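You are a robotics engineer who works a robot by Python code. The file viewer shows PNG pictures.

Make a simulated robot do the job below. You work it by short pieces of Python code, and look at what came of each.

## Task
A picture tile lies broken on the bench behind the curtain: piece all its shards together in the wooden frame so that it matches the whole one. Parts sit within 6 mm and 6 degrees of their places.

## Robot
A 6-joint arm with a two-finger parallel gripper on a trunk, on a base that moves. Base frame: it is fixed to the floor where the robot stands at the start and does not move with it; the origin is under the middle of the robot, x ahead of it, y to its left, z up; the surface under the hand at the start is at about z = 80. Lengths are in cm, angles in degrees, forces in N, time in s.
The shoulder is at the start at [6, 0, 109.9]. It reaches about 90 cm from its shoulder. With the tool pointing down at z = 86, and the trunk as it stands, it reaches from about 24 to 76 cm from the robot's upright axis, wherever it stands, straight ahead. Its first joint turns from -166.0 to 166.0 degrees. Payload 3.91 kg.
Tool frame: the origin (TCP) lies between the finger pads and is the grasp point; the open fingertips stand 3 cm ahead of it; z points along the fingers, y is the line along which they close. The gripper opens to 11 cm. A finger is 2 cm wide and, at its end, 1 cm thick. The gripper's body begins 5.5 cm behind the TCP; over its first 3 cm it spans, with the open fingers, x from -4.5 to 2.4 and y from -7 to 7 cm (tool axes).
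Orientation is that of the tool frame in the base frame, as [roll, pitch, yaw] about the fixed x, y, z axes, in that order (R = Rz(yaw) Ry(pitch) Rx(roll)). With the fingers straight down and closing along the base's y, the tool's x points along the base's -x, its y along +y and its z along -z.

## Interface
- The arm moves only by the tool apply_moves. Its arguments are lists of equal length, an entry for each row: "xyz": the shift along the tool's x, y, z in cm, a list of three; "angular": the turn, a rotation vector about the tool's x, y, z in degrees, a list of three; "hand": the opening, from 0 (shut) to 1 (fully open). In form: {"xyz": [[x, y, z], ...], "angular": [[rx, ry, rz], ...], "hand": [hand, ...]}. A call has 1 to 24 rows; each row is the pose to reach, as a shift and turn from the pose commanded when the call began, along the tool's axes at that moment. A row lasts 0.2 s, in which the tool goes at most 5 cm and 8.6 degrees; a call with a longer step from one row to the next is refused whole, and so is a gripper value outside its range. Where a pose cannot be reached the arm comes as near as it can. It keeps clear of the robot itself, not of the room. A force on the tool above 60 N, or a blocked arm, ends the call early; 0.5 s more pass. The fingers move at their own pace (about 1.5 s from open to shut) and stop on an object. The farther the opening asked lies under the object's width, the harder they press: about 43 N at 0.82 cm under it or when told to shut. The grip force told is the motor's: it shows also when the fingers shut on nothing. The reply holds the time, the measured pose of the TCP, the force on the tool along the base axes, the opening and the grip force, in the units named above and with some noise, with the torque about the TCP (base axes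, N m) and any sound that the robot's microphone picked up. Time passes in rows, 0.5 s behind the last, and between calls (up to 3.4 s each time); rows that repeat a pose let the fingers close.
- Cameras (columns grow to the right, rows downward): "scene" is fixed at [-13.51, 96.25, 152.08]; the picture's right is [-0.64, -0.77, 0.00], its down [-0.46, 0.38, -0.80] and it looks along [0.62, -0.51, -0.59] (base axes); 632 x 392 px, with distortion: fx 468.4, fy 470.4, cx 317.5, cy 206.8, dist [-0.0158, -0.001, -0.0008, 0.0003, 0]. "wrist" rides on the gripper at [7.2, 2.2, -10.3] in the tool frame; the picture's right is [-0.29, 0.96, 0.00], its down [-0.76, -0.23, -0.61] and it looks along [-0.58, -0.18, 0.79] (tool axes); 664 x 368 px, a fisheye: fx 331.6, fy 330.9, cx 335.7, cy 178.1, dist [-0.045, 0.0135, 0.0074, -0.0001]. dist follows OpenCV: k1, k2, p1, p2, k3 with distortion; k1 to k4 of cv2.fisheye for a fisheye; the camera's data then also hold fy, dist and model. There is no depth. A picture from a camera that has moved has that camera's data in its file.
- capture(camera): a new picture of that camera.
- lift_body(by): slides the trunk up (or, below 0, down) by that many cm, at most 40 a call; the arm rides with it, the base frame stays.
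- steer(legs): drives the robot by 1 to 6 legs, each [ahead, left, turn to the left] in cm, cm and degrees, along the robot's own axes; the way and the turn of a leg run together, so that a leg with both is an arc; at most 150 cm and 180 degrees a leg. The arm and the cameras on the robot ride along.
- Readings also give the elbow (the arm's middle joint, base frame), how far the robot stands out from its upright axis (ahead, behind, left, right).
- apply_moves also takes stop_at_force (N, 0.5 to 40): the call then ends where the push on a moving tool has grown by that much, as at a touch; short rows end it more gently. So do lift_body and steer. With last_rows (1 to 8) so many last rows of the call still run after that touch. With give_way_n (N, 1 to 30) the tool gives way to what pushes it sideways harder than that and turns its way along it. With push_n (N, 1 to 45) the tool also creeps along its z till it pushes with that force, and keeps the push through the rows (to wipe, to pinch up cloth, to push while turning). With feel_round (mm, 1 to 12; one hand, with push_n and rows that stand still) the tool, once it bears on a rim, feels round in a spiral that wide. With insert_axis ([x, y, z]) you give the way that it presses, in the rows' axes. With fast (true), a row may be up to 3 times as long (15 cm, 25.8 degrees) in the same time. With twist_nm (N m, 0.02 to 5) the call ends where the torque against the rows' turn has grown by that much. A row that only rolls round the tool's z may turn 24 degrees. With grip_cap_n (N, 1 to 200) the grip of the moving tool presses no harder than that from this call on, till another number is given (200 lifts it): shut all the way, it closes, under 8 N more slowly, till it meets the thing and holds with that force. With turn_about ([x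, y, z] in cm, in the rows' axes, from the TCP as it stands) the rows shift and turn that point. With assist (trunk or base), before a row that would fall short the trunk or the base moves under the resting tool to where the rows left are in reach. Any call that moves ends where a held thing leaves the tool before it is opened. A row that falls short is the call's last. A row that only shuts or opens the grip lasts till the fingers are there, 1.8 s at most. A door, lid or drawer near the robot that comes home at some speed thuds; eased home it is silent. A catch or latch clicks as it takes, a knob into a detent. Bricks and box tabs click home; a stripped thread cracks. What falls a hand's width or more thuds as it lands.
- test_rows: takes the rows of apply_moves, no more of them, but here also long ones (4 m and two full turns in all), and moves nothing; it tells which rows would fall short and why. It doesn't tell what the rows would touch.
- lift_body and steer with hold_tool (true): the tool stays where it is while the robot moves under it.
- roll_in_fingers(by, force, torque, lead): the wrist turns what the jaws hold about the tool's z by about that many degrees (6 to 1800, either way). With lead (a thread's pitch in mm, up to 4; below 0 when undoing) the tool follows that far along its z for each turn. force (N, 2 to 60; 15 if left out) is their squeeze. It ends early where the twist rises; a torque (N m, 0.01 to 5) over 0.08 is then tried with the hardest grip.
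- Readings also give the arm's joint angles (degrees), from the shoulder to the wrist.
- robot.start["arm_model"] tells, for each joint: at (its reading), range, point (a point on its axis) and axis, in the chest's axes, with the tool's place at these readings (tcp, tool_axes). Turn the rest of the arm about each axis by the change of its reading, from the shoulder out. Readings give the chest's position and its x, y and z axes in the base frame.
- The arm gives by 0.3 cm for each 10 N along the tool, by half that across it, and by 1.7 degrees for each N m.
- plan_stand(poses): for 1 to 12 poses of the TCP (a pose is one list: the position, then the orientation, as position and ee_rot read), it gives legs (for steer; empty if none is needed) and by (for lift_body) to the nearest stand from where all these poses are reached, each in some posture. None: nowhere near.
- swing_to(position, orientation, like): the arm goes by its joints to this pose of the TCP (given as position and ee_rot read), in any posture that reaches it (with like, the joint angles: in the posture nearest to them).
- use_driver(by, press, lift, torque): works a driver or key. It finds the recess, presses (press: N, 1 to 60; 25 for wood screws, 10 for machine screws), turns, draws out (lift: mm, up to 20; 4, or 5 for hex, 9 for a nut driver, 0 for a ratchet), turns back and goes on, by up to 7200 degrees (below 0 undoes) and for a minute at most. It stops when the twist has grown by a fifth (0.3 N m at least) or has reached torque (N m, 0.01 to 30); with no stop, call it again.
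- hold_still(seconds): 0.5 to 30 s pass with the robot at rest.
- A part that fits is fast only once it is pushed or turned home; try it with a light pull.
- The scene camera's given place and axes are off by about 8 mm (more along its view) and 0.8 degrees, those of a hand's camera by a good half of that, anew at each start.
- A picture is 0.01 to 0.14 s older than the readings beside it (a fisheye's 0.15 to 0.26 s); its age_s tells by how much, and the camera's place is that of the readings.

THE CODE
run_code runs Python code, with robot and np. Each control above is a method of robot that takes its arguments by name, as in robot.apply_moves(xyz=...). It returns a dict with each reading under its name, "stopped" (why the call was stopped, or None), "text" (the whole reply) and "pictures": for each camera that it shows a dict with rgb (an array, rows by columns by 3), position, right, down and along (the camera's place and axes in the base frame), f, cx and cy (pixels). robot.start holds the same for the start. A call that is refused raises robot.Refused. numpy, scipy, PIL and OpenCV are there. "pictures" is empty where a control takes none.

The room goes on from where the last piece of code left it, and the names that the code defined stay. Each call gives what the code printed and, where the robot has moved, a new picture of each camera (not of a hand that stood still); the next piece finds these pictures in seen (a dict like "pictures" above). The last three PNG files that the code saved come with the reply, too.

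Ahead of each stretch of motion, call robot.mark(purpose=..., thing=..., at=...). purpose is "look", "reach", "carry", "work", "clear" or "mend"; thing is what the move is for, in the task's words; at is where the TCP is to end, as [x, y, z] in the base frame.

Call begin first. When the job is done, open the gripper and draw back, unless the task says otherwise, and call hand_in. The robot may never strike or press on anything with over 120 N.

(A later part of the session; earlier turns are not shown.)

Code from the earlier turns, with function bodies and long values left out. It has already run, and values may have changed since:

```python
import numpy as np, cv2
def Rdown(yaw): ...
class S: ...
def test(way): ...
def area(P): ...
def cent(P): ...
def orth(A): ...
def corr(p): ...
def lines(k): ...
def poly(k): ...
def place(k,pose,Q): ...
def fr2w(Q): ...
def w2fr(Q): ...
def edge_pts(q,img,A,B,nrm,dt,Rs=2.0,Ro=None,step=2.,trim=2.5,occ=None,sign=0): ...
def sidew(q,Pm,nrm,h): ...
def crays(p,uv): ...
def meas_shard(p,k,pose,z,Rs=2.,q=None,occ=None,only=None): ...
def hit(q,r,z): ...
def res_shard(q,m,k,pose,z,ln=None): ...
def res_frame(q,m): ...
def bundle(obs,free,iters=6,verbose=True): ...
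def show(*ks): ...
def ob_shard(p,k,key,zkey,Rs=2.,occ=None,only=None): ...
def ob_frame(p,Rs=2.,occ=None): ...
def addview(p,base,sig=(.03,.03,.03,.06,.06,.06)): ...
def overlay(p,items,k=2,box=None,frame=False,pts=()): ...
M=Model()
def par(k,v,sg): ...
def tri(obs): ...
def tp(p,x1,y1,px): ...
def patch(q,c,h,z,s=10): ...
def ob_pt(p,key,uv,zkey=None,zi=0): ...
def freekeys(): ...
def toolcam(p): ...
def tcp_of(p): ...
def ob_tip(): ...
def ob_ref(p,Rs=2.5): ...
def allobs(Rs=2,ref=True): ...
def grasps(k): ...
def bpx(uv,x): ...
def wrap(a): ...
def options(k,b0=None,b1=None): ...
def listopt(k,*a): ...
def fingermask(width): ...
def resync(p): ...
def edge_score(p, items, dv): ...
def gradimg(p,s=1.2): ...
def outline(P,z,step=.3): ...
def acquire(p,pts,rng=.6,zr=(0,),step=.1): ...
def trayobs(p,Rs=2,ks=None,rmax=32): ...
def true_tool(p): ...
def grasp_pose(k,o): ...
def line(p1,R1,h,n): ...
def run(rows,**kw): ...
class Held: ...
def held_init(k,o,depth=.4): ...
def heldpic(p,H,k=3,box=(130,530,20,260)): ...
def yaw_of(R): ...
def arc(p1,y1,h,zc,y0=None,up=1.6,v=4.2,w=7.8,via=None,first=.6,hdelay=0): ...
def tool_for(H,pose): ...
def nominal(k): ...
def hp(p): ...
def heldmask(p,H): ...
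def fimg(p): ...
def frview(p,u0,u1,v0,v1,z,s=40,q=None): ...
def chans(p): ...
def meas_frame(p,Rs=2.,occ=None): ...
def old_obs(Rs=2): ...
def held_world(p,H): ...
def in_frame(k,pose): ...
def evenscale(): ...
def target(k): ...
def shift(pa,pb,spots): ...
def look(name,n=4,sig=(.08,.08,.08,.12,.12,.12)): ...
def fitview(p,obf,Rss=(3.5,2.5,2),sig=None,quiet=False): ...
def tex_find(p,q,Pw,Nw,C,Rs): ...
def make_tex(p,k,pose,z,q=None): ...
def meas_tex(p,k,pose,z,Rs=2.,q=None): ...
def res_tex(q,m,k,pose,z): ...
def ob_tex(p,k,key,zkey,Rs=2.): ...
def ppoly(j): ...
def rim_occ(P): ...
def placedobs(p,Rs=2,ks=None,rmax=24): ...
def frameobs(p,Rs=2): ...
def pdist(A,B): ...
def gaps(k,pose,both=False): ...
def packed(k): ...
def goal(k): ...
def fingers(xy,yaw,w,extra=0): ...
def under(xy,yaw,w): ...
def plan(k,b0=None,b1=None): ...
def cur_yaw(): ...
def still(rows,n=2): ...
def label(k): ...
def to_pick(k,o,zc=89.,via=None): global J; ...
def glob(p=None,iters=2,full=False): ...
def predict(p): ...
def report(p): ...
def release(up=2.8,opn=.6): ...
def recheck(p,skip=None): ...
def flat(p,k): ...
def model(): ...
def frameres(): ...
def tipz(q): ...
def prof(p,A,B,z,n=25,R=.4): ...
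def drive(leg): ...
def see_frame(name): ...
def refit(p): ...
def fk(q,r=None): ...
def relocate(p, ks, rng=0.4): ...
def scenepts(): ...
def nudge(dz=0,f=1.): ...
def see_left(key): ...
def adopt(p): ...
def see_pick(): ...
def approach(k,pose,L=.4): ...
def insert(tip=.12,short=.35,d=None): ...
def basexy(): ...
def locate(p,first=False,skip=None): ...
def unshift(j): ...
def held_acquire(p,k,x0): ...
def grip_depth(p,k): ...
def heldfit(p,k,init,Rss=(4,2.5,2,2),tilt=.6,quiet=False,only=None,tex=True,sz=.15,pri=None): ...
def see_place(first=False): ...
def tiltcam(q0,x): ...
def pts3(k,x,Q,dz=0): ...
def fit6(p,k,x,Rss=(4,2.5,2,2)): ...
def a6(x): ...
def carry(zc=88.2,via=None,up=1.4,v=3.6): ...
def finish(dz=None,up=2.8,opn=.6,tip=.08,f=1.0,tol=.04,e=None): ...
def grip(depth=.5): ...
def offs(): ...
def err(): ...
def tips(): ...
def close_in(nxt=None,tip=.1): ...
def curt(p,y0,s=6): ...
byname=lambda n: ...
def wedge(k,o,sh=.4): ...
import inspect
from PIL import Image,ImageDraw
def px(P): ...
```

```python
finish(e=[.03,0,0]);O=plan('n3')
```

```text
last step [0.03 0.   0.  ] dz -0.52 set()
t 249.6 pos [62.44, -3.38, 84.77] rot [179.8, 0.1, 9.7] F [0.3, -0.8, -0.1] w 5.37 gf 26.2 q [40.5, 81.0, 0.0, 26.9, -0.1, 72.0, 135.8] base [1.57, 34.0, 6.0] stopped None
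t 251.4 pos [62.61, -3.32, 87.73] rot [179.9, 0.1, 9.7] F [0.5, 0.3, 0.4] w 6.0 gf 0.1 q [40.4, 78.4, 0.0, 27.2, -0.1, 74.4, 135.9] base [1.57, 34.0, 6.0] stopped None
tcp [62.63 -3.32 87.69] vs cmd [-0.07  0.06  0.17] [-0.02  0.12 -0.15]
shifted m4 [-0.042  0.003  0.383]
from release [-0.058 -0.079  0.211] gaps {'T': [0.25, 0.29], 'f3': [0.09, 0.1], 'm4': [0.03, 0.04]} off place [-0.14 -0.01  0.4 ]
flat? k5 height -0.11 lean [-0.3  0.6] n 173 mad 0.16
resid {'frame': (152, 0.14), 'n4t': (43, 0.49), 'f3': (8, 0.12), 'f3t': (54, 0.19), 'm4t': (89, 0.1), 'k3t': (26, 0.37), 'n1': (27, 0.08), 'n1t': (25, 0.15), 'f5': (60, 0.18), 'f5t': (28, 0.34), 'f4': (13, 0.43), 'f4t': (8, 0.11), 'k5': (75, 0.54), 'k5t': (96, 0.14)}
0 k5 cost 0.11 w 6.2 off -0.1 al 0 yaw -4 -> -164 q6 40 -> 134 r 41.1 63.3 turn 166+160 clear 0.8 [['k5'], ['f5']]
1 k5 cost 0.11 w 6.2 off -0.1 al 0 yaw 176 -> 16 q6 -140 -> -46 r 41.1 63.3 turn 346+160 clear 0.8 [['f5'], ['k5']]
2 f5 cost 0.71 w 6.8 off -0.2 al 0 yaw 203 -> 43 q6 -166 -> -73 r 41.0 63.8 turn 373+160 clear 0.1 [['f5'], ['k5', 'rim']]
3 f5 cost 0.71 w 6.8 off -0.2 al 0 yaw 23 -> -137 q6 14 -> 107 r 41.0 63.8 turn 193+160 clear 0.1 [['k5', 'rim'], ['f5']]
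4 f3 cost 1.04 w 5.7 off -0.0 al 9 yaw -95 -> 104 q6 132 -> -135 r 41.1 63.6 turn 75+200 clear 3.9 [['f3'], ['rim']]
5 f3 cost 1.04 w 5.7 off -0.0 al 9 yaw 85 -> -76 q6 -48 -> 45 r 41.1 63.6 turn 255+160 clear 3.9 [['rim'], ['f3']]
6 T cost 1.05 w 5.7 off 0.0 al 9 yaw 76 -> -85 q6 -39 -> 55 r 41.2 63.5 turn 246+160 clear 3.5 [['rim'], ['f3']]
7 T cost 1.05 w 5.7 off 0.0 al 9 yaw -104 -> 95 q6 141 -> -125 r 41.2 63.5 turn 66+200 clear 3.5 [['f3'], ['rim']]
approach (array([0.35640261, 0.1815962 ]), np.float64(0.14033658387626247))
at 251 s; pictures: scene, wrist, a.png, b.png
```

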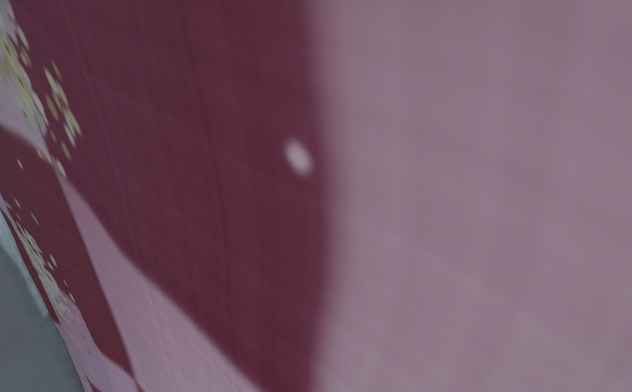

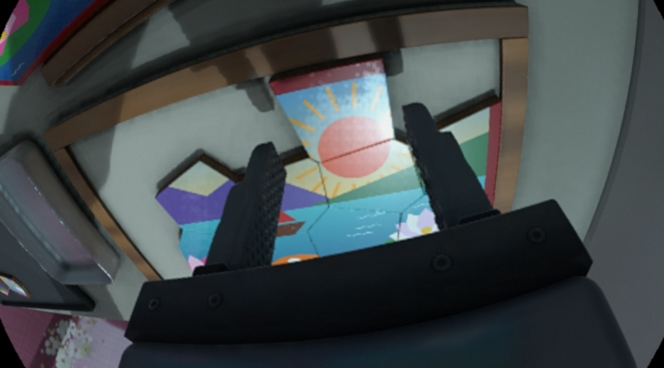

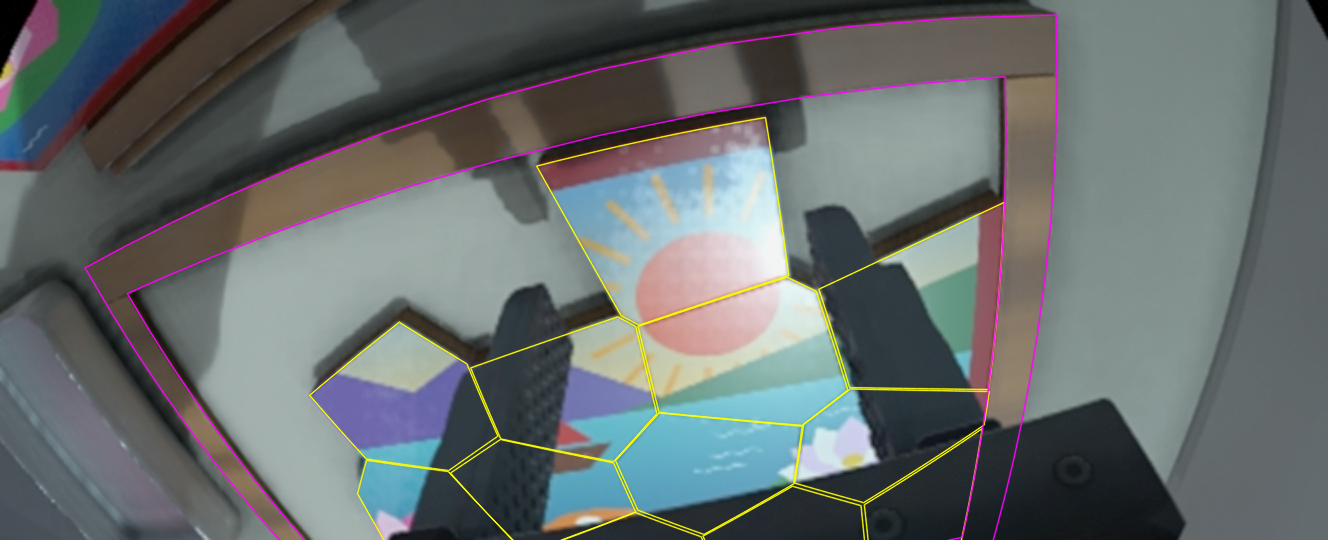

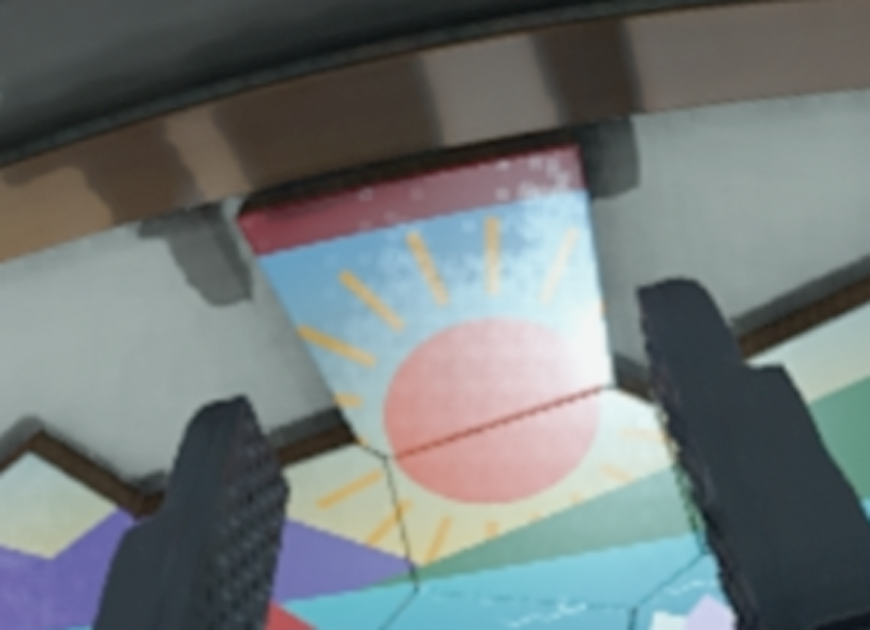

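```python
to_pick('n3',O[0],zc=88.5)
```

```text
t 257.9 pos [40.53, 58.53, 86.1] rot [-179.6, 0.0, 176.4] F [-0.4, 0.8, 1.2] w 7.28 gf 0.1 q [-30.3, 47.9, 0.0, 99.1, -0.5, 33.1, 40.4] base [1.57, 34.0, 6.0] stopped None
tcp [40.53 58.47 86.07] vs cmd [-0.09  0.02 -0.13] [-0.4  -0.01  0.12]
shard moved in model [-0.    -0.     0.019] edgels 54 view [-0.05  0.03  0.02  0.12  0.06  0.06] resid {'m2': 0.16, 'n2': 0.13, 'n3': 0.17}
to go [0.18 0.16] -0.23 z 86.02
at 258 s; pictures: scene, wrist, a.png
```

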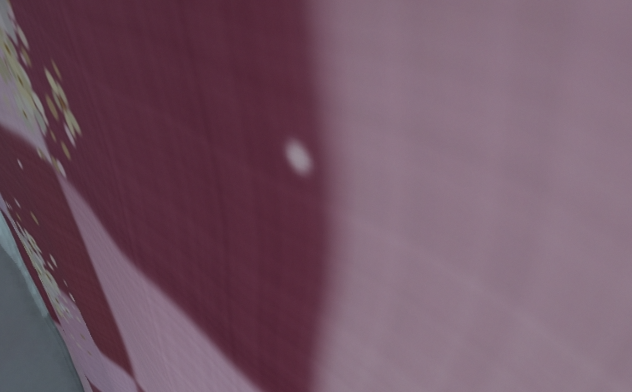

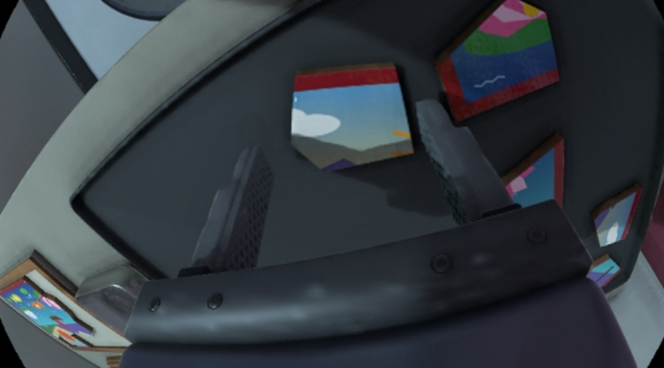

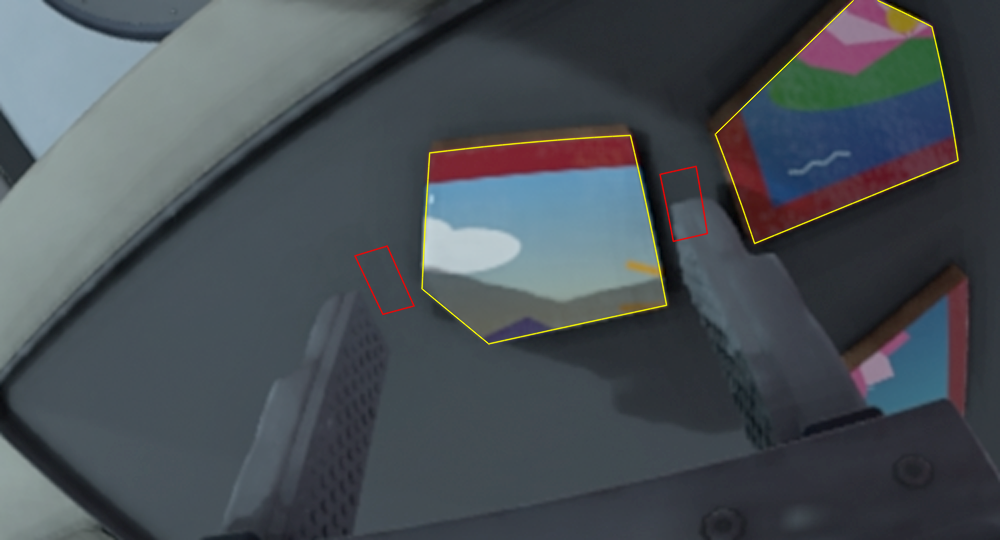

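```python
if grip(.5): carry()
```

```text
t 260.1 pos [40.58, 58.7, 83.98] rot [-179.9, 0.4, 175.8] F [-0.2, 0.3, 2.1] w 6.15 gf 26.5 q [-30.2, 51.3, 0.0, 98.4, -0.5, 30.1, 40.7] base [1.57, 34.0, 6.0] stopped None
width 6.15 expected 6.23
tcp [40.71 58.67 83.87] vs cmd [0.09 0.22 0.14] [ 0.01 -0.35 -0.14]
depth by the tray 0.40 +- 0.03 lean [0.05 0.35] n 202
held n3 [-0.17  0.25 79.43 -2.56  0.03  0.11] depth 0.44 mad 0.14 tex 52 0.20 {'T': (55, 0.1), 'k1': (26, -0.1), 'f5': (8, 0.1), 'f3': (46, 0.1), 'k5': (9, -0.2)}
from plan [-0.1  -0.03  0.16  0.01  0.03  0.11]
t 266.4 pos [62.3, 2.8, 86.36] rot [180.0, -0.1, 15.7] F [-0.3, 0.4, -0.1] w 6.15 gf 26.9 q [36.0, 72.6, 0.0, 42.1, 0.2, 65.1, 134.0] base [1.57, 34.0, 6.0] stopped None
tcp [62.4   2.82 86.3 ] vs cmd [0.1  0.23 0.  ] [ 0.13 -0.17  0.12]
held n3 [-0.15  0.25 79.32 -2.59  0.03  0.17] depth 0.41 mad 0.46 tex 53 0.27 {'T': (22, -0.7), 'k1': (22, -0.0), 'f5': (14, -0.0), 'f3': (36, -0.2), 'k5': (9, -0.7)}
since the grip [ 0.02 -0.01 -0.11 -0.02  0.    0.06]
to goal [-0.462 -0.319 -0.215] tips over tops 1.18 bottom over floor 1.59 tilt [-0.   -0.21]
gaps now {'T': [-0.28, -0.26], 'f5': [0.13, 0.13], 'f3': [0.62, 0.64], 'k5': [0.25, 0.24]} at goal {'T': [0.22, 0.22], 'f5': [0.05, 0.04], 'f3': [0.11, 0.1], 'k5': [0.08, 0.05]}
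resid {'frame': (142, 0.14), 'k2t': (24, 0.23), 'f3t': (73, 0.14), 'm4t': (23, 0.14), 'n1': (39, 0.07), 'n1t': (38, 0.09), 'f5': (12, 0.33), 'f5t': (13, 0.34), 'k5': (36, 0.38), 'k5t': (76, 0.14)}
at 266 s; pictures: scene, wrist, a.png
```

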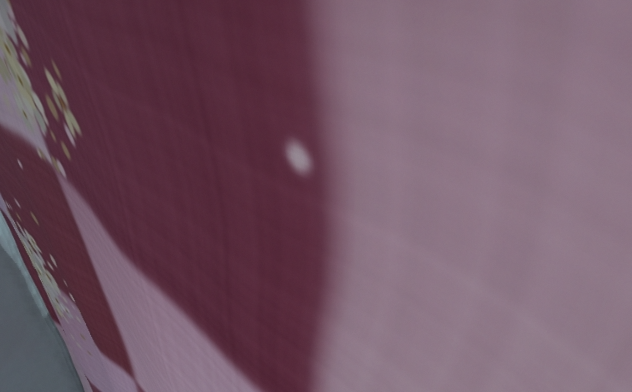

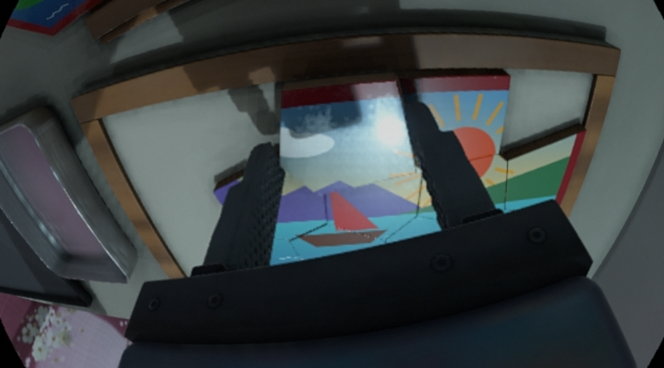

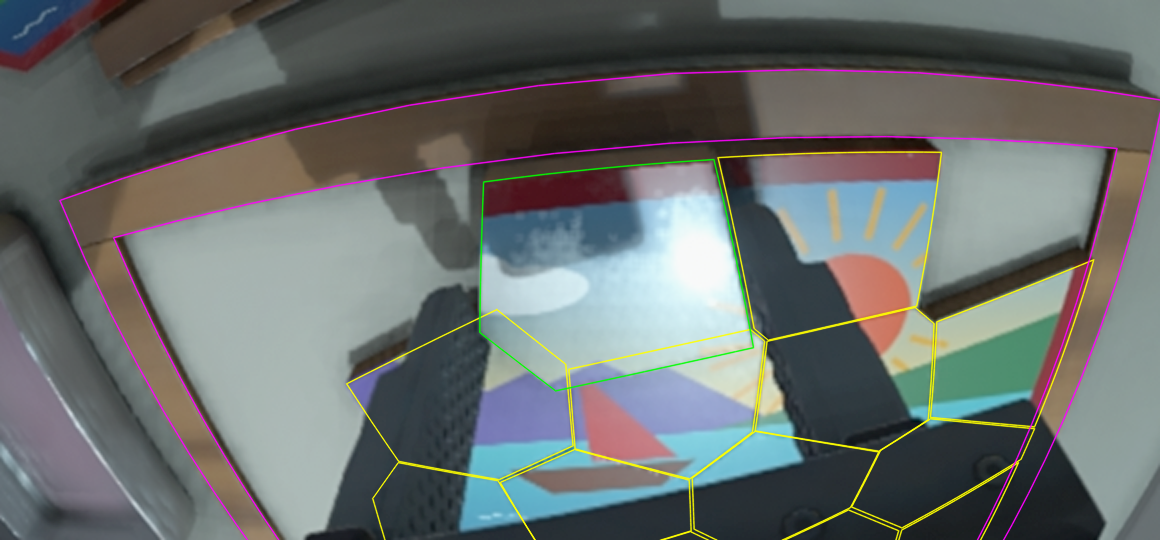

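```python
insert(tip=.17,short=.4,d=[.42,.2])
```

```text
approach [0.42 0.2 ] clear 0.13 under [['k5'], ['f5']] {'f5', 'k5'} z 85.17
t 268.0 pos [62.12, 2.58, 85.41] rot [-179.9, -0.1, 15.4] F [-0.9, -0.7, -1.0] w 6.15 gf 27.1 q [36.3, 73.2, 0.0, 42.7, 0.2, 64.0, 134.2] base [1.57, 34.0, 6.0] stopped None
tcp [62.06  2.59 85.32] vs cmd [-0.08  0.12  0.15] [ 0.06 -0.01 -0.03]
shifted f5 [-0.045  0.055  0.206]
to goal [-0.115 -0.129  0.283] tips over tops 0.20 bottom over floor 0.61 tilt [ 0.02 -0.14]
gaps now {'T': [0.12, 0.1], 'f5': [0.11, 0.07], 'f3': [0.24, 0.21], 'k5': [0.22, 0.17]} at goal {'T': [0.24, 0.24], 'f5': [0.12, 0.09], 'f3': [0.09, 0.08], 'k5': [0.11, 0.09]}
resid {'frame': (146, 0.17), 'k2t': (15, 0.13), 'f3t': (81, 0.15), 'm4t': (25, 0.1), 'n1': (41, 0.08), 'n1t': (29, 0.09), 'f5': (20, 0.08), 'f5t': (13, 0.32), 'k5': (36, 0.31), 'k5t': (77, 0.14)}
came out [-0.072  0.074  0.029]
at 268 s; pictures: scene, wrist, a.png
```

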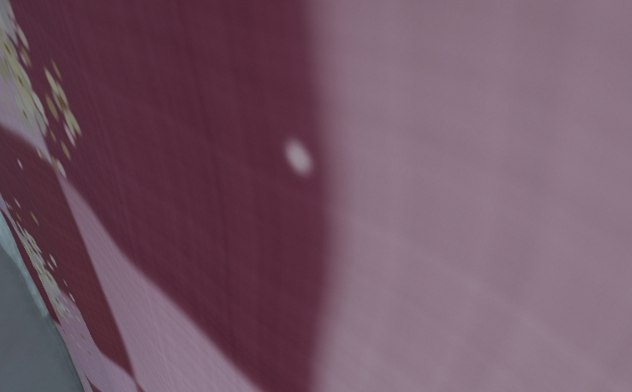

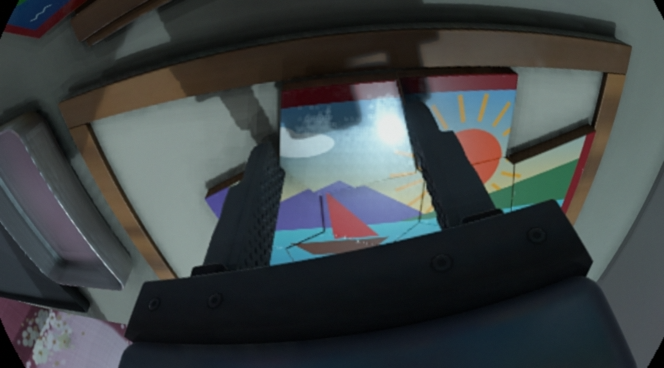

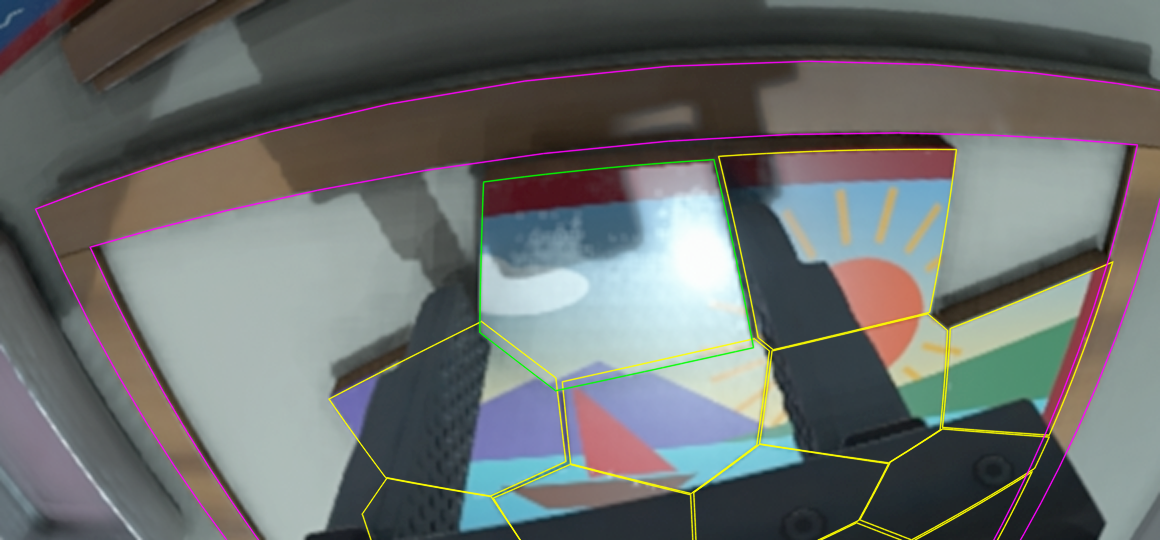

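```python
O=close_in('k1')
```

```text
nudge [-0.115 -0.129  0.283]
t 269.0 pos [61.94, 2.49, 85.21] rot [-179.9, -0.1, 15.9] F [0.4, 0.6, -0.1] w 6.15 gf 26.9 q [36.5, 73.4, 0.0, 42.4, 0.2, 64.2, 133.6] base [1.57, 34.0, 6.0] stopped None
tcp [62.    2.44 85.22] vs cmd [0.04 0.03 0.12] [ 0.1  -0.01  0.1 ]
to goal [-0.076  0.064 -0.218] tips over tops 0.17 bottom over floor 0.59 tilt [ 0.04 -0.09]
gaps now {'T': [0.16, 0.18], 'f5': [0.21, 0.2], 'f3': [0.14, 0.15], 'k5': [0.02, 0.01]} at goal {'T': [0.24, 0.24], 'f5': [0.12, 0.09], 'f3': [0.09, 0.08], 'k5': [0.11, 0.09]}
resid {'frame': (149, 0.16), 'k2t': (15, 0.17), 'f3t': (79, 0.14), 'm4t': (25, 0.14), 'n1': (41, 0.06), 'n1t': (29, 0.06), 'f5': (26, 0.09), 'f5t': (12, 0.19), 'k5': (36, 0.38), 'k5t': (73, 0.16)}
came out [ 0.077 -0.066  0.074]
last step [-0.076  0.064  0.   ] dz -0.09 {'f5', 'k5'}
t 269.8 pos [61.77, 2.38, 85.25] rot [-179.9, -0.1, 15.9] F [0.3, 0.5, -0.7] w 6.15 gf 27.1 q [36.5, 73.2, 0.0, 42.8, 0.2, 63.9, 133.5] base [1.57, 34.0, 6.0] stopped None
t 271.7 pos [61.63, 2.51, 87.93] rot [-179.8, 0.0, 15.9] F [0.4, -0.5, 0.2] w 6.77 gf 0.0 q [36.5, 70.3, 0.0, 43.6, 0.2, 66.1, 133.6] base [1.57, 34.0, 6.0] stopped None
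tcp [61.7   2.58 87.92] vs cmd [-0.25  0.17  0.04] [0.14 0.1  0.13]
shifted f4 [-0.027  0.034 -0.132]
from release [-0.046 -0.002 -0.22 ] gaps {'T': [0.29, 0.29], 'f5': [0.09, 0.07], 'f3': [0.04, 0.04], 'k5': [0.12, 0.1]} off place [-0.17 -0.02  0.02]
flat? n3 height -0.01 lean [-0.1  0.6] n 70 mad 0.08
resid {'frame': (156, 0.17), 'n4t': (24, 0.47), 'k2t': (59, 0.17), 'f3t': (84, 0.2), 'm4t': (26, 0.19), 'n1': (38, 0.1), 'n1t': (53, 0.07), 'f5': (30, 0.33), 'f5t': (16, 0.17), 'f4t': (19, 0.27), 'k5': (33, 0.33), 'k5t': (80, 0.13), 'n3': (26, 0.06), 'n3t': (42, 0.17)}
0 n3 cost 1.30 w 7.2 off 1.3 al 0 yaw -100 -> -187 q6 143 -> 163 r 68.6 61.4 turn 64+87 clear 1.8 [['n3'], ['rim']]
1 n3 cost 1.30 w 7.2 off 1.3 al 0 yaw 80 -> -7 q6 -37 -> -17 r 68.6 61.4 turn 244+87 clear 1.8 [['rim'], ['n3']]
2 k4 cost 1.52 w 7.3 off -1.5 al 0 yaw 100 -> 13 q6 -57 -> -37 r 69.1 61.8 turn 264+87 clear 1.4 [[], ['n3', 'rim']]
3 k4 cost 1.52 w 7.3 off -1.5 al 0 yaw -80 -> -167 q6 123 -> 143 r 69.1 61.8 turn 84+87 clear 1.4 [['n3', 'rim'], []]
4 T cost 1.68 w 5.8 off 1.7 al 0 yaw 2 -> -85 q6 40 -> 61 r 66.1 59.0 turn 167+87 clear 2.9 [['rim'], ['f5']]
5 T cost 1.68 w 5.8 off 1.7 al 0 yaw 182 -> 95 q6 -140 -> -119 r 66.1 59.0 turn 347+87 clear 2.9 [['f5'], ['rim']]
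6 f5 cost 2.05 w 5.9 off -2.0 al 0 yaw 204 -> 117 q6 -161 -> -140 r 66.0 59.0 turn 368+87 clear 4.9 [['f5'], ['rim']]
7 f5 cost 2.05 w 5.9 off -2.0 al 0 yaw 24 -> -63 q6 19 -> 40 r 66.0 59.0 turn 188+87 clear 4.9 [['rim'], ['f5']]
approach (array([0.29725793, 0.26765224]), np.float64(0.3680508560074287))
at 272 s; pictures: scene, wrist, a.png, b.png
```

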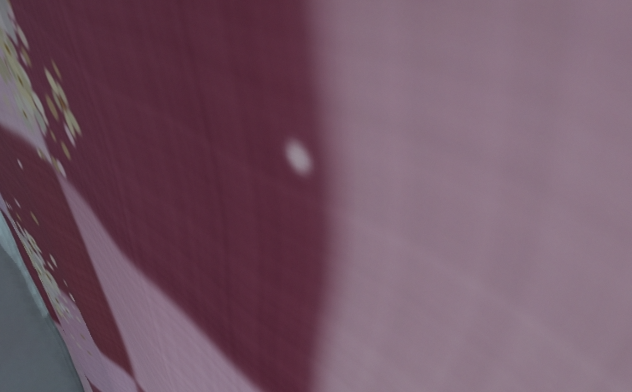

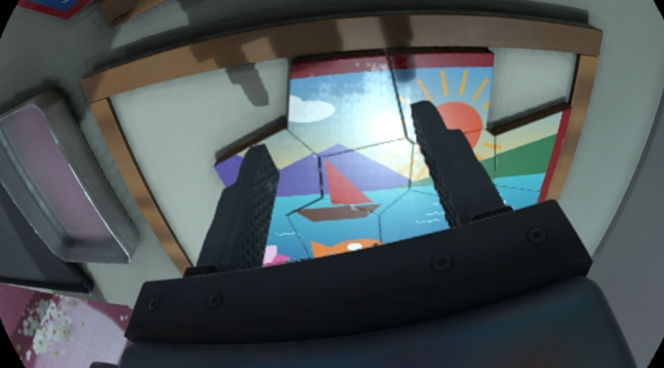

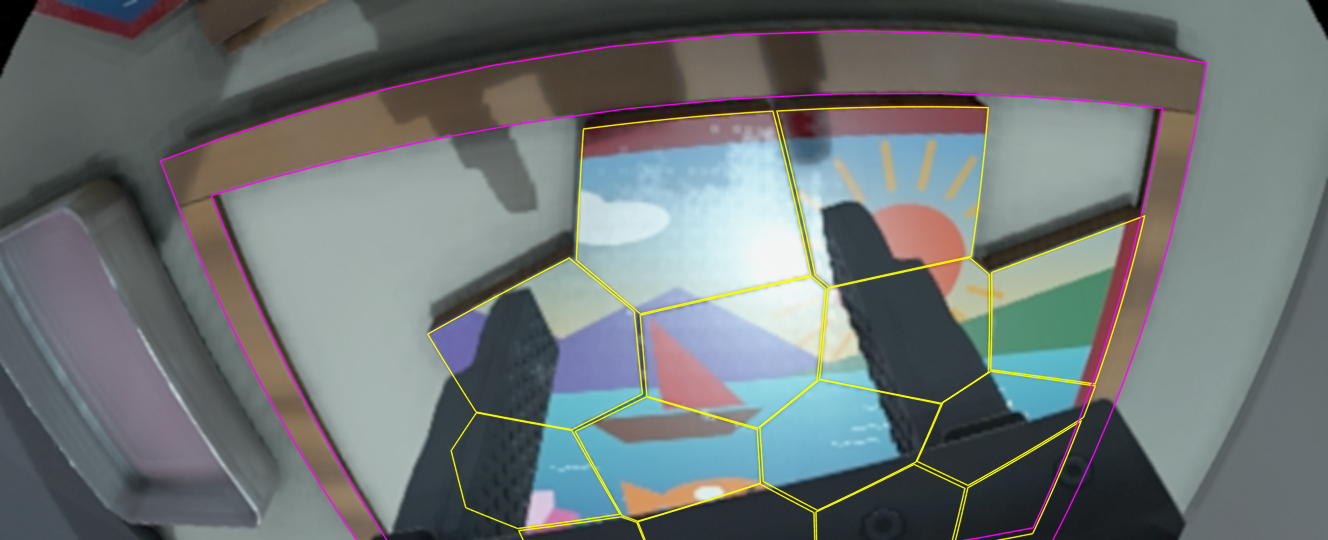

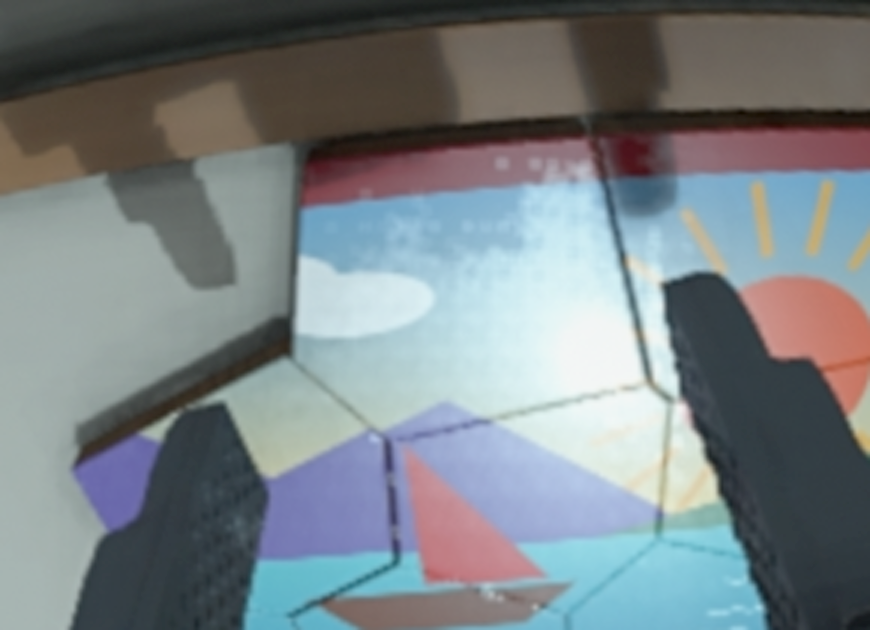

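```python
print([j['range'] for j in robot.start['arm_model']['joints']] if 'joints' in robot.start['arm_model'] else str(robot.start['arm_model'])[:900])
k='k1';P=poly(k);N,D=lines(k)
for i in (0,3,4):
    o=O[i];n=N[o['e']];t=np.array([-n[1],n[0]]);print(i,M.lab[k][o['e']],'verts (t,n) about grasp',np.c_[(P-o['pt'])@t,(P-o['pt'])@n].round(2).tolist(),'com',((cent(P)-o['pt'])@t).round(2),o['a'].round(1),o['b'].round(1))
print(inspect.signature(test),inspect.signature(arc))
print(area(P))
```

```text
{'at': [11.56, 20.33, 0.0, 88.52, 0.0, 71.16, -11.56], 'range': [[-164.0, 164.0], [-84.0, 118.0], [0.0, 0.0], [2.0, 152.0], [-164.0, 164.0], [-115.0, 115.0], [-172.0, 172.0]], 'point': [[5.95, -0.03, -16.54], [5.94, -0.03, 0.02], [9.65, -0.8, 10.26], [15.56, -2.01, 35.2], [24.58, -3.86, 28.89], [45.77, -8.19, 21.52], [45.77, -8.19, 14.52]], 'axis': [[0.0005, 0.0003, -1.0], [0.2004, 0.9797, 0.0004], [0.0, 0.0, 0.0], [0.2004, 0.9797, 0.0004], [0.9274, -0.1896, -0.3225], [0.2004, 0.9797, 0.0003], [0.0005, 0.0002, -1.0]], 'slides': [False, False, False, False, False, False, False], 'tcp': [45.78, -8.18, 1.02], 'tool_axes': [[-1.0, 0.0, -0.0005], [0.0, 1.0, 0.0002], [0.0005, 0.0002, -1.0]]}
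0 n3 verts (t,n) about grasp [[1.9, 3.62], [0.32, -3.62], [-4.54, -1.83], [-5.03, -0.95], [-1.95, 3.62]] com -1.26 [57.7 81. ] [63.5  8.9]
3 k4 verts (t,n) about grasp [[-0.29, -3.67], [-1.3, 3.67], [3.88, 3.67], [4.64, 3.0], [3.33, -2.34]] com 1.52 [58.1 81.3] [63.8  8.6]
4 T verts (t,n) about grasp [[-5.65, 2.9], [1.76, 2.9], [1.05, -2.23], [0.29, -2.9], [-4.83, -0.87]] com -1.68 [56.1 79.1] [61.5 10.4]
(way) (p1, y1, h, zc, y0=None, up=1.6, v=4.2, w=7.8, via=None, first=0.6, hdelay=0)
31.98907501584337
at 272 s; pictures: none, as the robot has not moved
```

```python
o=O[0]
t=robot.plan_stand(poses=[[*o['a'].tolist(),z,180,0,float(wrap(o['y0']+180))] for z in(83.6,86,88.5)]);print(t if not isinstance(t,dict) else t['text'])
```

```text
legs: [[0.0, 22.5, 0.0]]
by: 0.0
at 272 s; pictures: scene, wrist
```

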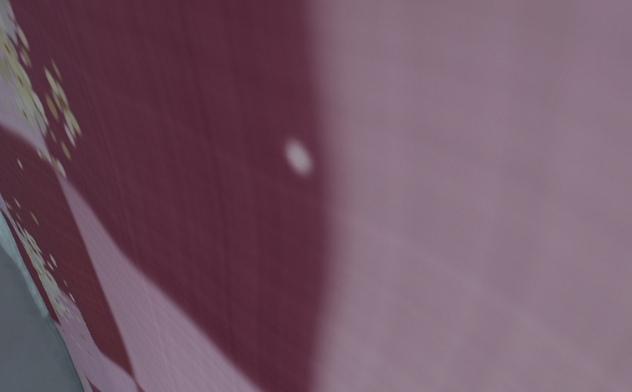

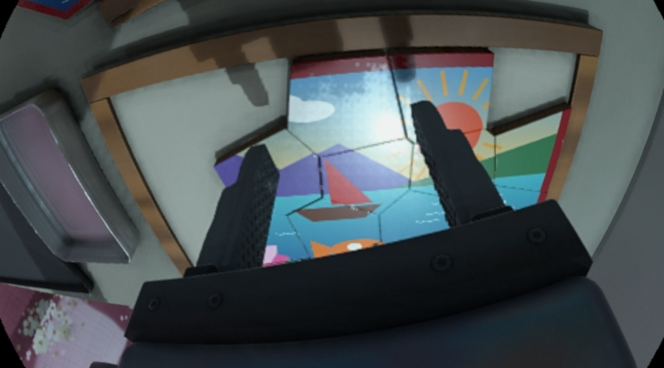

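```python
Rr=Rdown(o['y0'])
way=[(np.r_[58,45,88.5],Rdown(-132),.7),(np.r_[o['a'],88.5],Rr,.7),(np.r_[o['a'],86],Rr,.7),(np.r_[o['a'],83.7],Rr,.7),(np.r_[o['a']+[.3,.3],83.5],Rr,.7)]
print(test(way))
print(fk if 'fk' in globals() else '', basexy(), np.linalg.norm(o['a']-basexy()))
```

```text
every row is in reach
{'stopped': None, 'text': 'every row is in reach', 'every row is in reach': '', 'pictures': {}}
<function fk at 0x7f5daa1f36a0> [ 7.507275 34.225345] 68.61551532786652
at 272 s; pictures: scene, wrist
```

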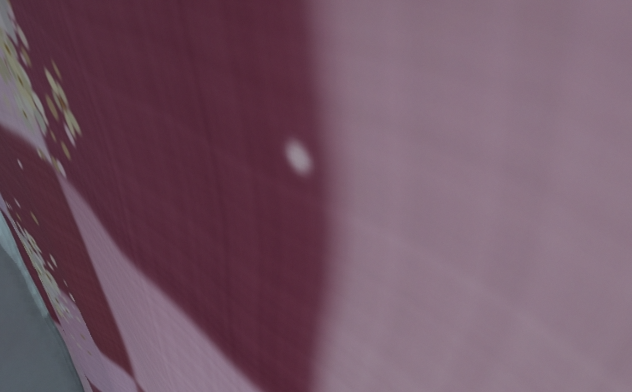

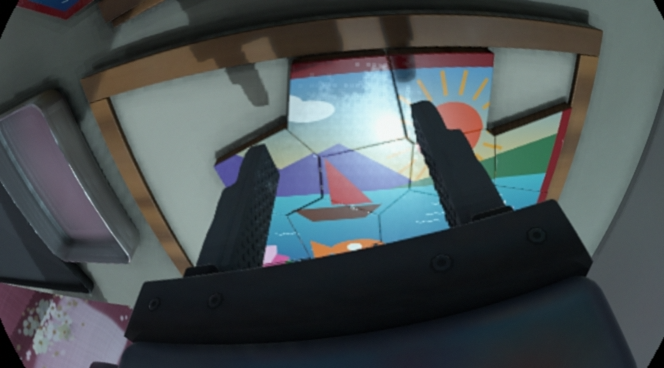

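```python
to_pick('k1',O[0],zc=88.5)
```

```text
t 277.4 pos [57.67, 81.13, 86.21] rot [179.9, 0.3, 80.1] F [0.4, -0.1, 0.5] w 8.34 gf 0.0 q [-36.9, 85.0, 0.0, 15.7, -0.2, 79.3, 143.0] base [1.57, 34.0, 6.0] stopped None
tcp [57.65 81.09 86.17] vs cmd [-0.09  0.13 -0.03] [-0.3  -0.02 -0.1 ]
shard moved in model [-0.005 -0.003 -0.089] edgels 76 view [ 0.08 -0.04 -0.02 -0.09 -0.01 -0.1 ] resid {'f1': 0.12, 'f2': 0.1, 'k1': 0.26}
to go [0.12 0.11] 0.05 z 86.11
at 277 s; pictures: scene, wrist, a.png
```

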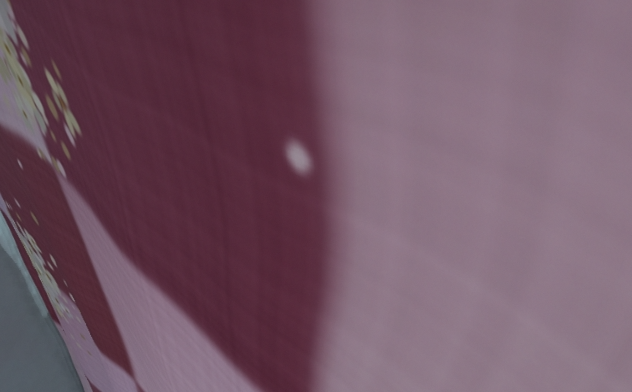

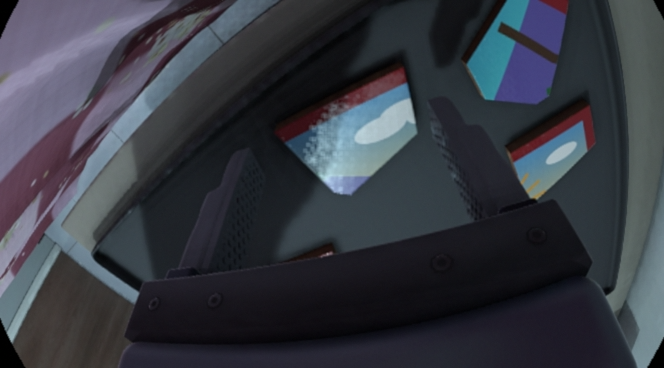

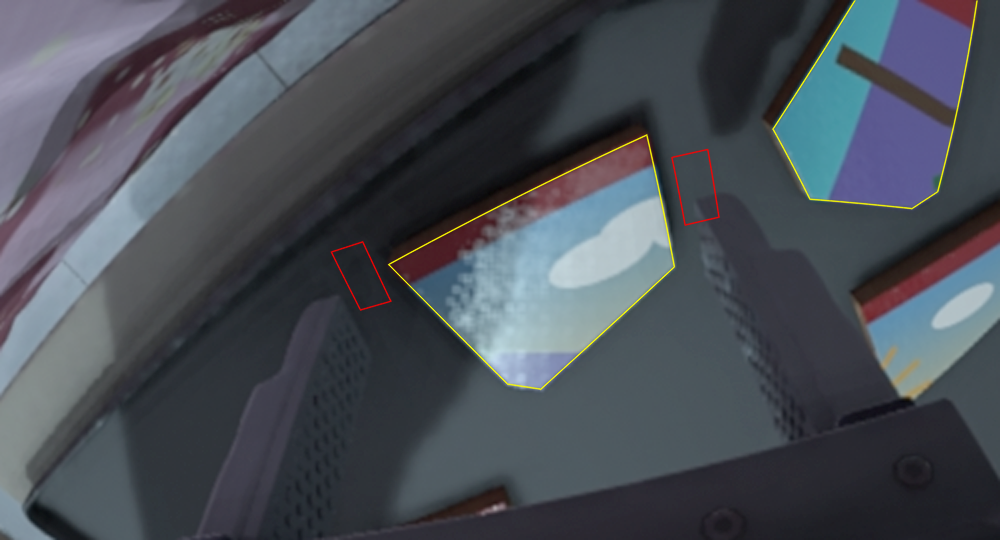

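```python
im=np.array(Image.open('a.png')).astype(float);Image.fromarray((255*np.clip(im/110,0,1)**.8).astype(np.uint8)).save('b.png')
```

```text
at 277 s; pictures: b.png
```

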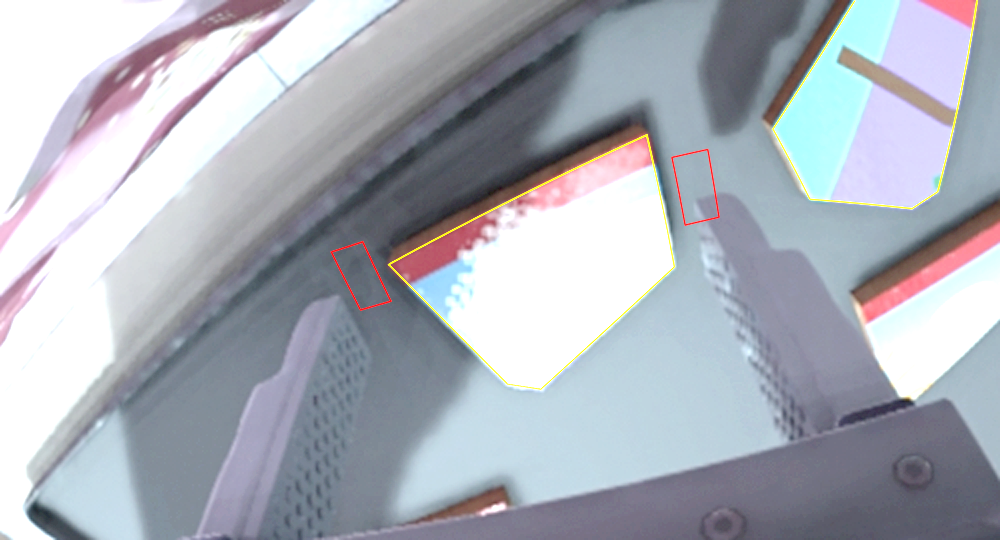

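```python
if grip(.56): carry(via=[-4.5,0])
```

```text
t 279.4 pos [57.97, 81.14, 83.78] rot [179.8, 0.2, 80.1] F [0.4, 0.7, 0.4] w 7.15 gf 27.1 q [-36.8, 88.5, 0.0, 12.7, -0.2, 78.7, 142.9] base [1.57, 34.0, 6.0] stopped None
width 7.15 expected 7.24
tcp [58.07 81.15 83.74] vs cmd [0.33 0.19 0.07] [-0.13 -0.1  -0.12]
depth by the tray 0.52 +- 0.03 lean [-0.08  0.16] n 227
held k1 [  1.34   0.2  102.06  -2.49  -0.11   0.29] depth 0.51 mad 0.18 tex 58 0.33 {'T': (42, -0.2), 'k4': (33, -0.0), 'f1': (6, 0.1), 'f5': (46, -0.0), 'n3': (2, 0.1)}
from plan [ 0.06 -0.08 -0.27 -0.01 -0.11  0.29]
t 286.0 pos [64.02, 9.31, 86.46] rot [-180.0, -0.1, -6.9] F [-0.1, -0.5, 0.0] w 7.15 gf 27.0 q [30.1, 69.9, 0.0, 47.7, 0.1, 62.2, 162.9] base [1.57, 34.0, 6.0] stopped None
tcp [64.03  9.3  86.45] vs cmd [0.33 0.3  0.14] [ 0.01 -0.13  0.  ]
held k1 [  1.36   0.22 102.06  -2.51  -0.12   0.4 ] depth 0.49 mad 0.17 tex 52 0.63 {'T': (49, -0.1), 'k4': (33, -0.0), 'f1': (6, 0.2), 'f5': (41, 0.0)}
since the grip [ 0.03  0.02  0.   -0.02 -0.01  0.11]
to goal [-0.477 -0.47  -0.079] tips over tops 1.30 bottom over floor 1.79 tilt [-0.05 -0.13]
gaps now {'T': [-0.39, -0.37], 'f5': [0.72, 0.68], 'n3': [0.61, 0.62]} at goal {'T': [0.13, 0.14], 'f5': [0.08, 0.03], 'n3': [0.09, 0.09]}
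resid {'frame': (38, 0.13), 'n4t': (31, 0.43), 'f3t': (50, 0.14), 'm4t': (91, 0.09), 'k3t': (98, 0.26), 'n1': (34, 0.2), 'n1t': (53, 0.08), 'f5': (14, 0.24), 'f5t': (20, 0.4), 'k5': (31, 0.27), 'k5t': (104, 0.17), 'n3t': (32, 0.12)}
at 286 s; pictures: scene, wrist, a.png
```

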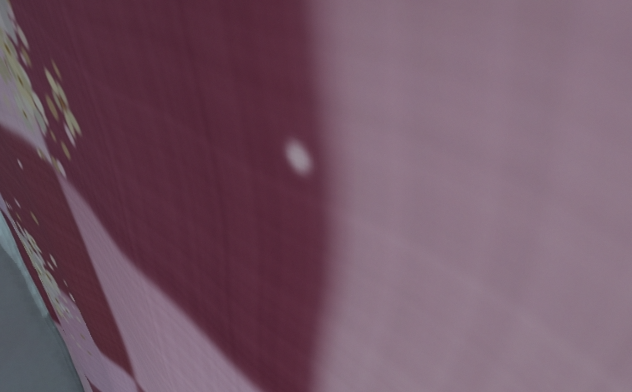

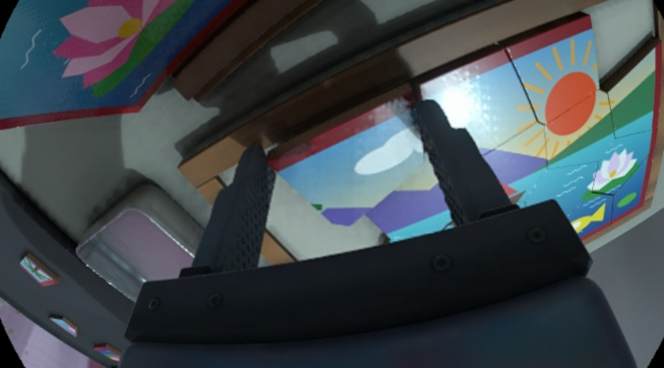

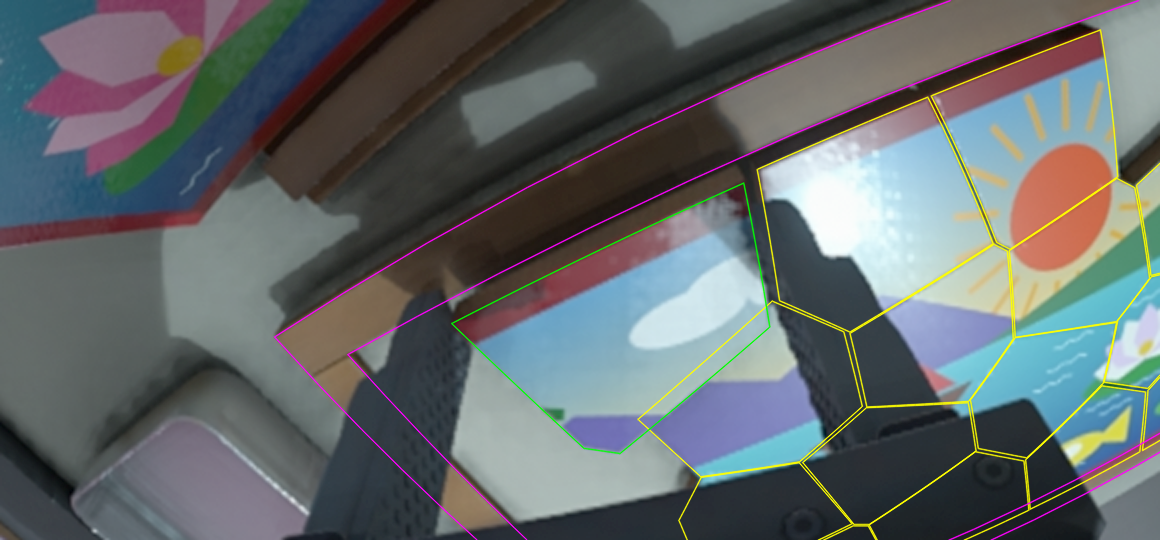

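```python
insert(tip=.15,short=.3)
```

```text
approach [0.27 0.3 ] clear 0.41 under [['n3'], ['rim']] {'n3', 'rim'} z 85.15
t 287.6 pos [63.54, 8.76, 85.25] rot [-180.0, -0.1, -7.0] F [0.4, -0.6, -0.1] w 7.15 gf 26.8 q [30.7, 70.8, 0.0, 48.2, 0.1, 60.8, 162.3] base [1.57, 34.0, 6.0] stopped None
tcp [63.53  8.82 85.17] vs cmd [-0.01  0.01  0.02] [ 0.   -0.11  0.01]
shifted f5 [ 0.034  0.009 -0.157]
to goal [ 0.007  0.035 -0.084] tips over tops 0.07 bottom over floor 0.56 tilt [-0.06 -0.15]
gaps now {'T': [0.11, 0.12], 'f5': [0.01, 0.02], 'n3': [0.06, 0.06]} at goal {'T': [0.11, 0.1], 'f5': [0.03, 0.03], 'n3': [0.09, 0.09]}
resid {'frame': (37, 0.14), 'n4t': (18, 0.35), 'f3t': (41, 0.13), 'm4t': (90, 0.08), 'k3t': (99, 0.25), 'n1': (28, 0.19), 'n1t': (32, 0.05), 'f5': (9, 0.12), 'f5t': (14, 0.28), 'k5': (34, 0.23), 'k5t': (104, 0.17), 'n3t': (23, 0.18)}
came out [-0.057 -0.119 -0.08 ]
at 288 s; pictures: scene, wrist, a.png
```

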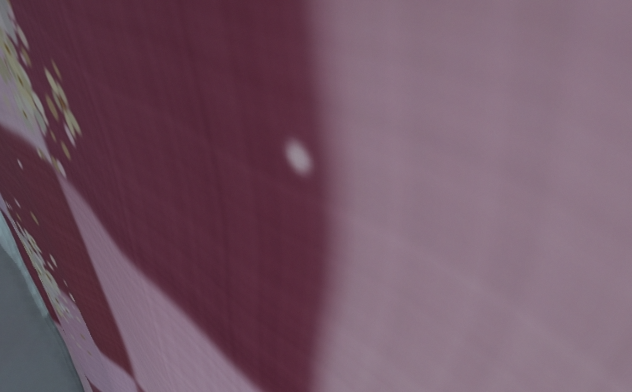

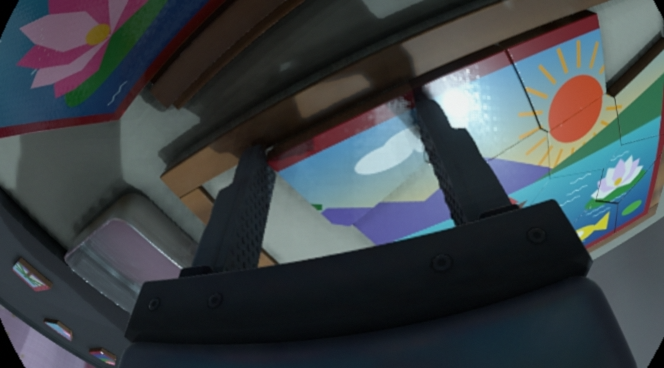

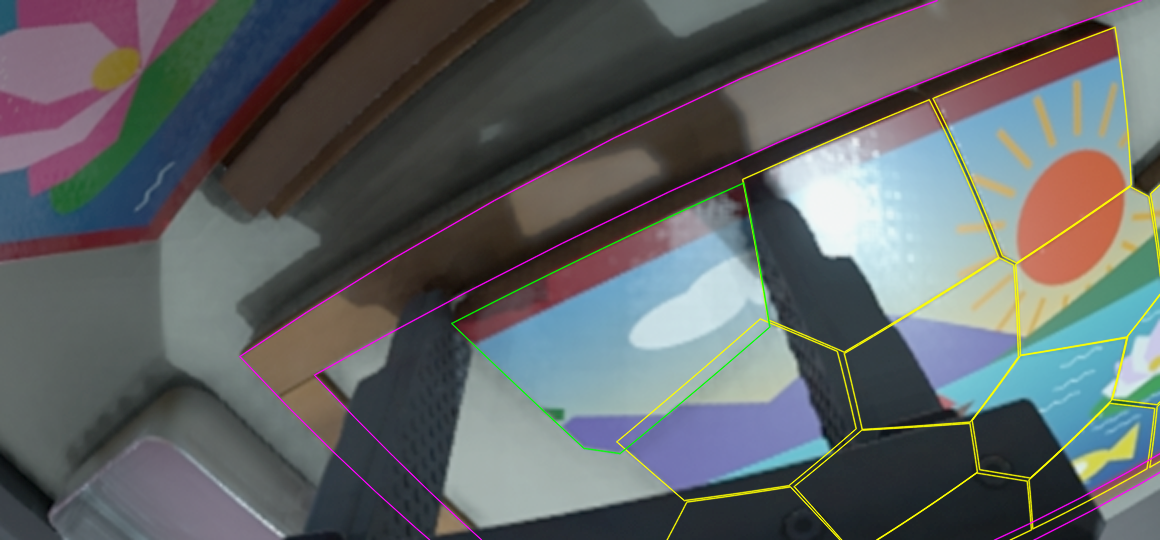

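```python
finish(e=[0,0,0],dz=0)
```

```text
last step [0. 0. 0.] dz 0.00 {'n3', 'rim'}
t 289.4 pos [63.3, 8.66, 88.1] rot [-180.0, 0.0, -7.0] F [0.1, 0.4, -0.7] w 7.75 gf 0.0 q [30.7, 67.9, 0.0, 48.8, 0.1, 63.3, 162.3] base [1.57, 34.0, 6.0] stopped None
tcp [63.38  8.75 88.02] vs cmd [-0.11  0.05  0.15] [ 0.04  0.05 -0.02]
shifted k3 [-0.017 -0.038  0.15 ]
shifted f4 [-0.025 -0.033 -0.036]
from release [ 0.06  -0.022 -0.343] gaps {'T': [0.08, 0.04], 'f5': [0.09, 0.05], 'n3': [0.05, 0.03]} off place [ 0.07 -0.09 -0.27]
flat? k1 height -0.06 lean [-0.1  0.4] n 95 mad 0.17
resid {'frame': (82, 0.12), 'n4t': (50, 0.35), 'f3t': (42, 0.11), 'm4t': (90, 0.08), 'k3t': (98, 0.12), 'n1': (34, 0.1), 'n1t': (53, 0.09), 'f5': (19, 0.23), 'f5t': (32, 0.12), 'f4': (9, 0.08), 'k5': (29, 0.38), 'k5t': (104, 0.17), 'n3t': (36, 0.18), 'k1': (41, 0.36), 'k1t': (52, 0.1)}
at 289 s; pictures: scene, wrist, a.png, b.png
```

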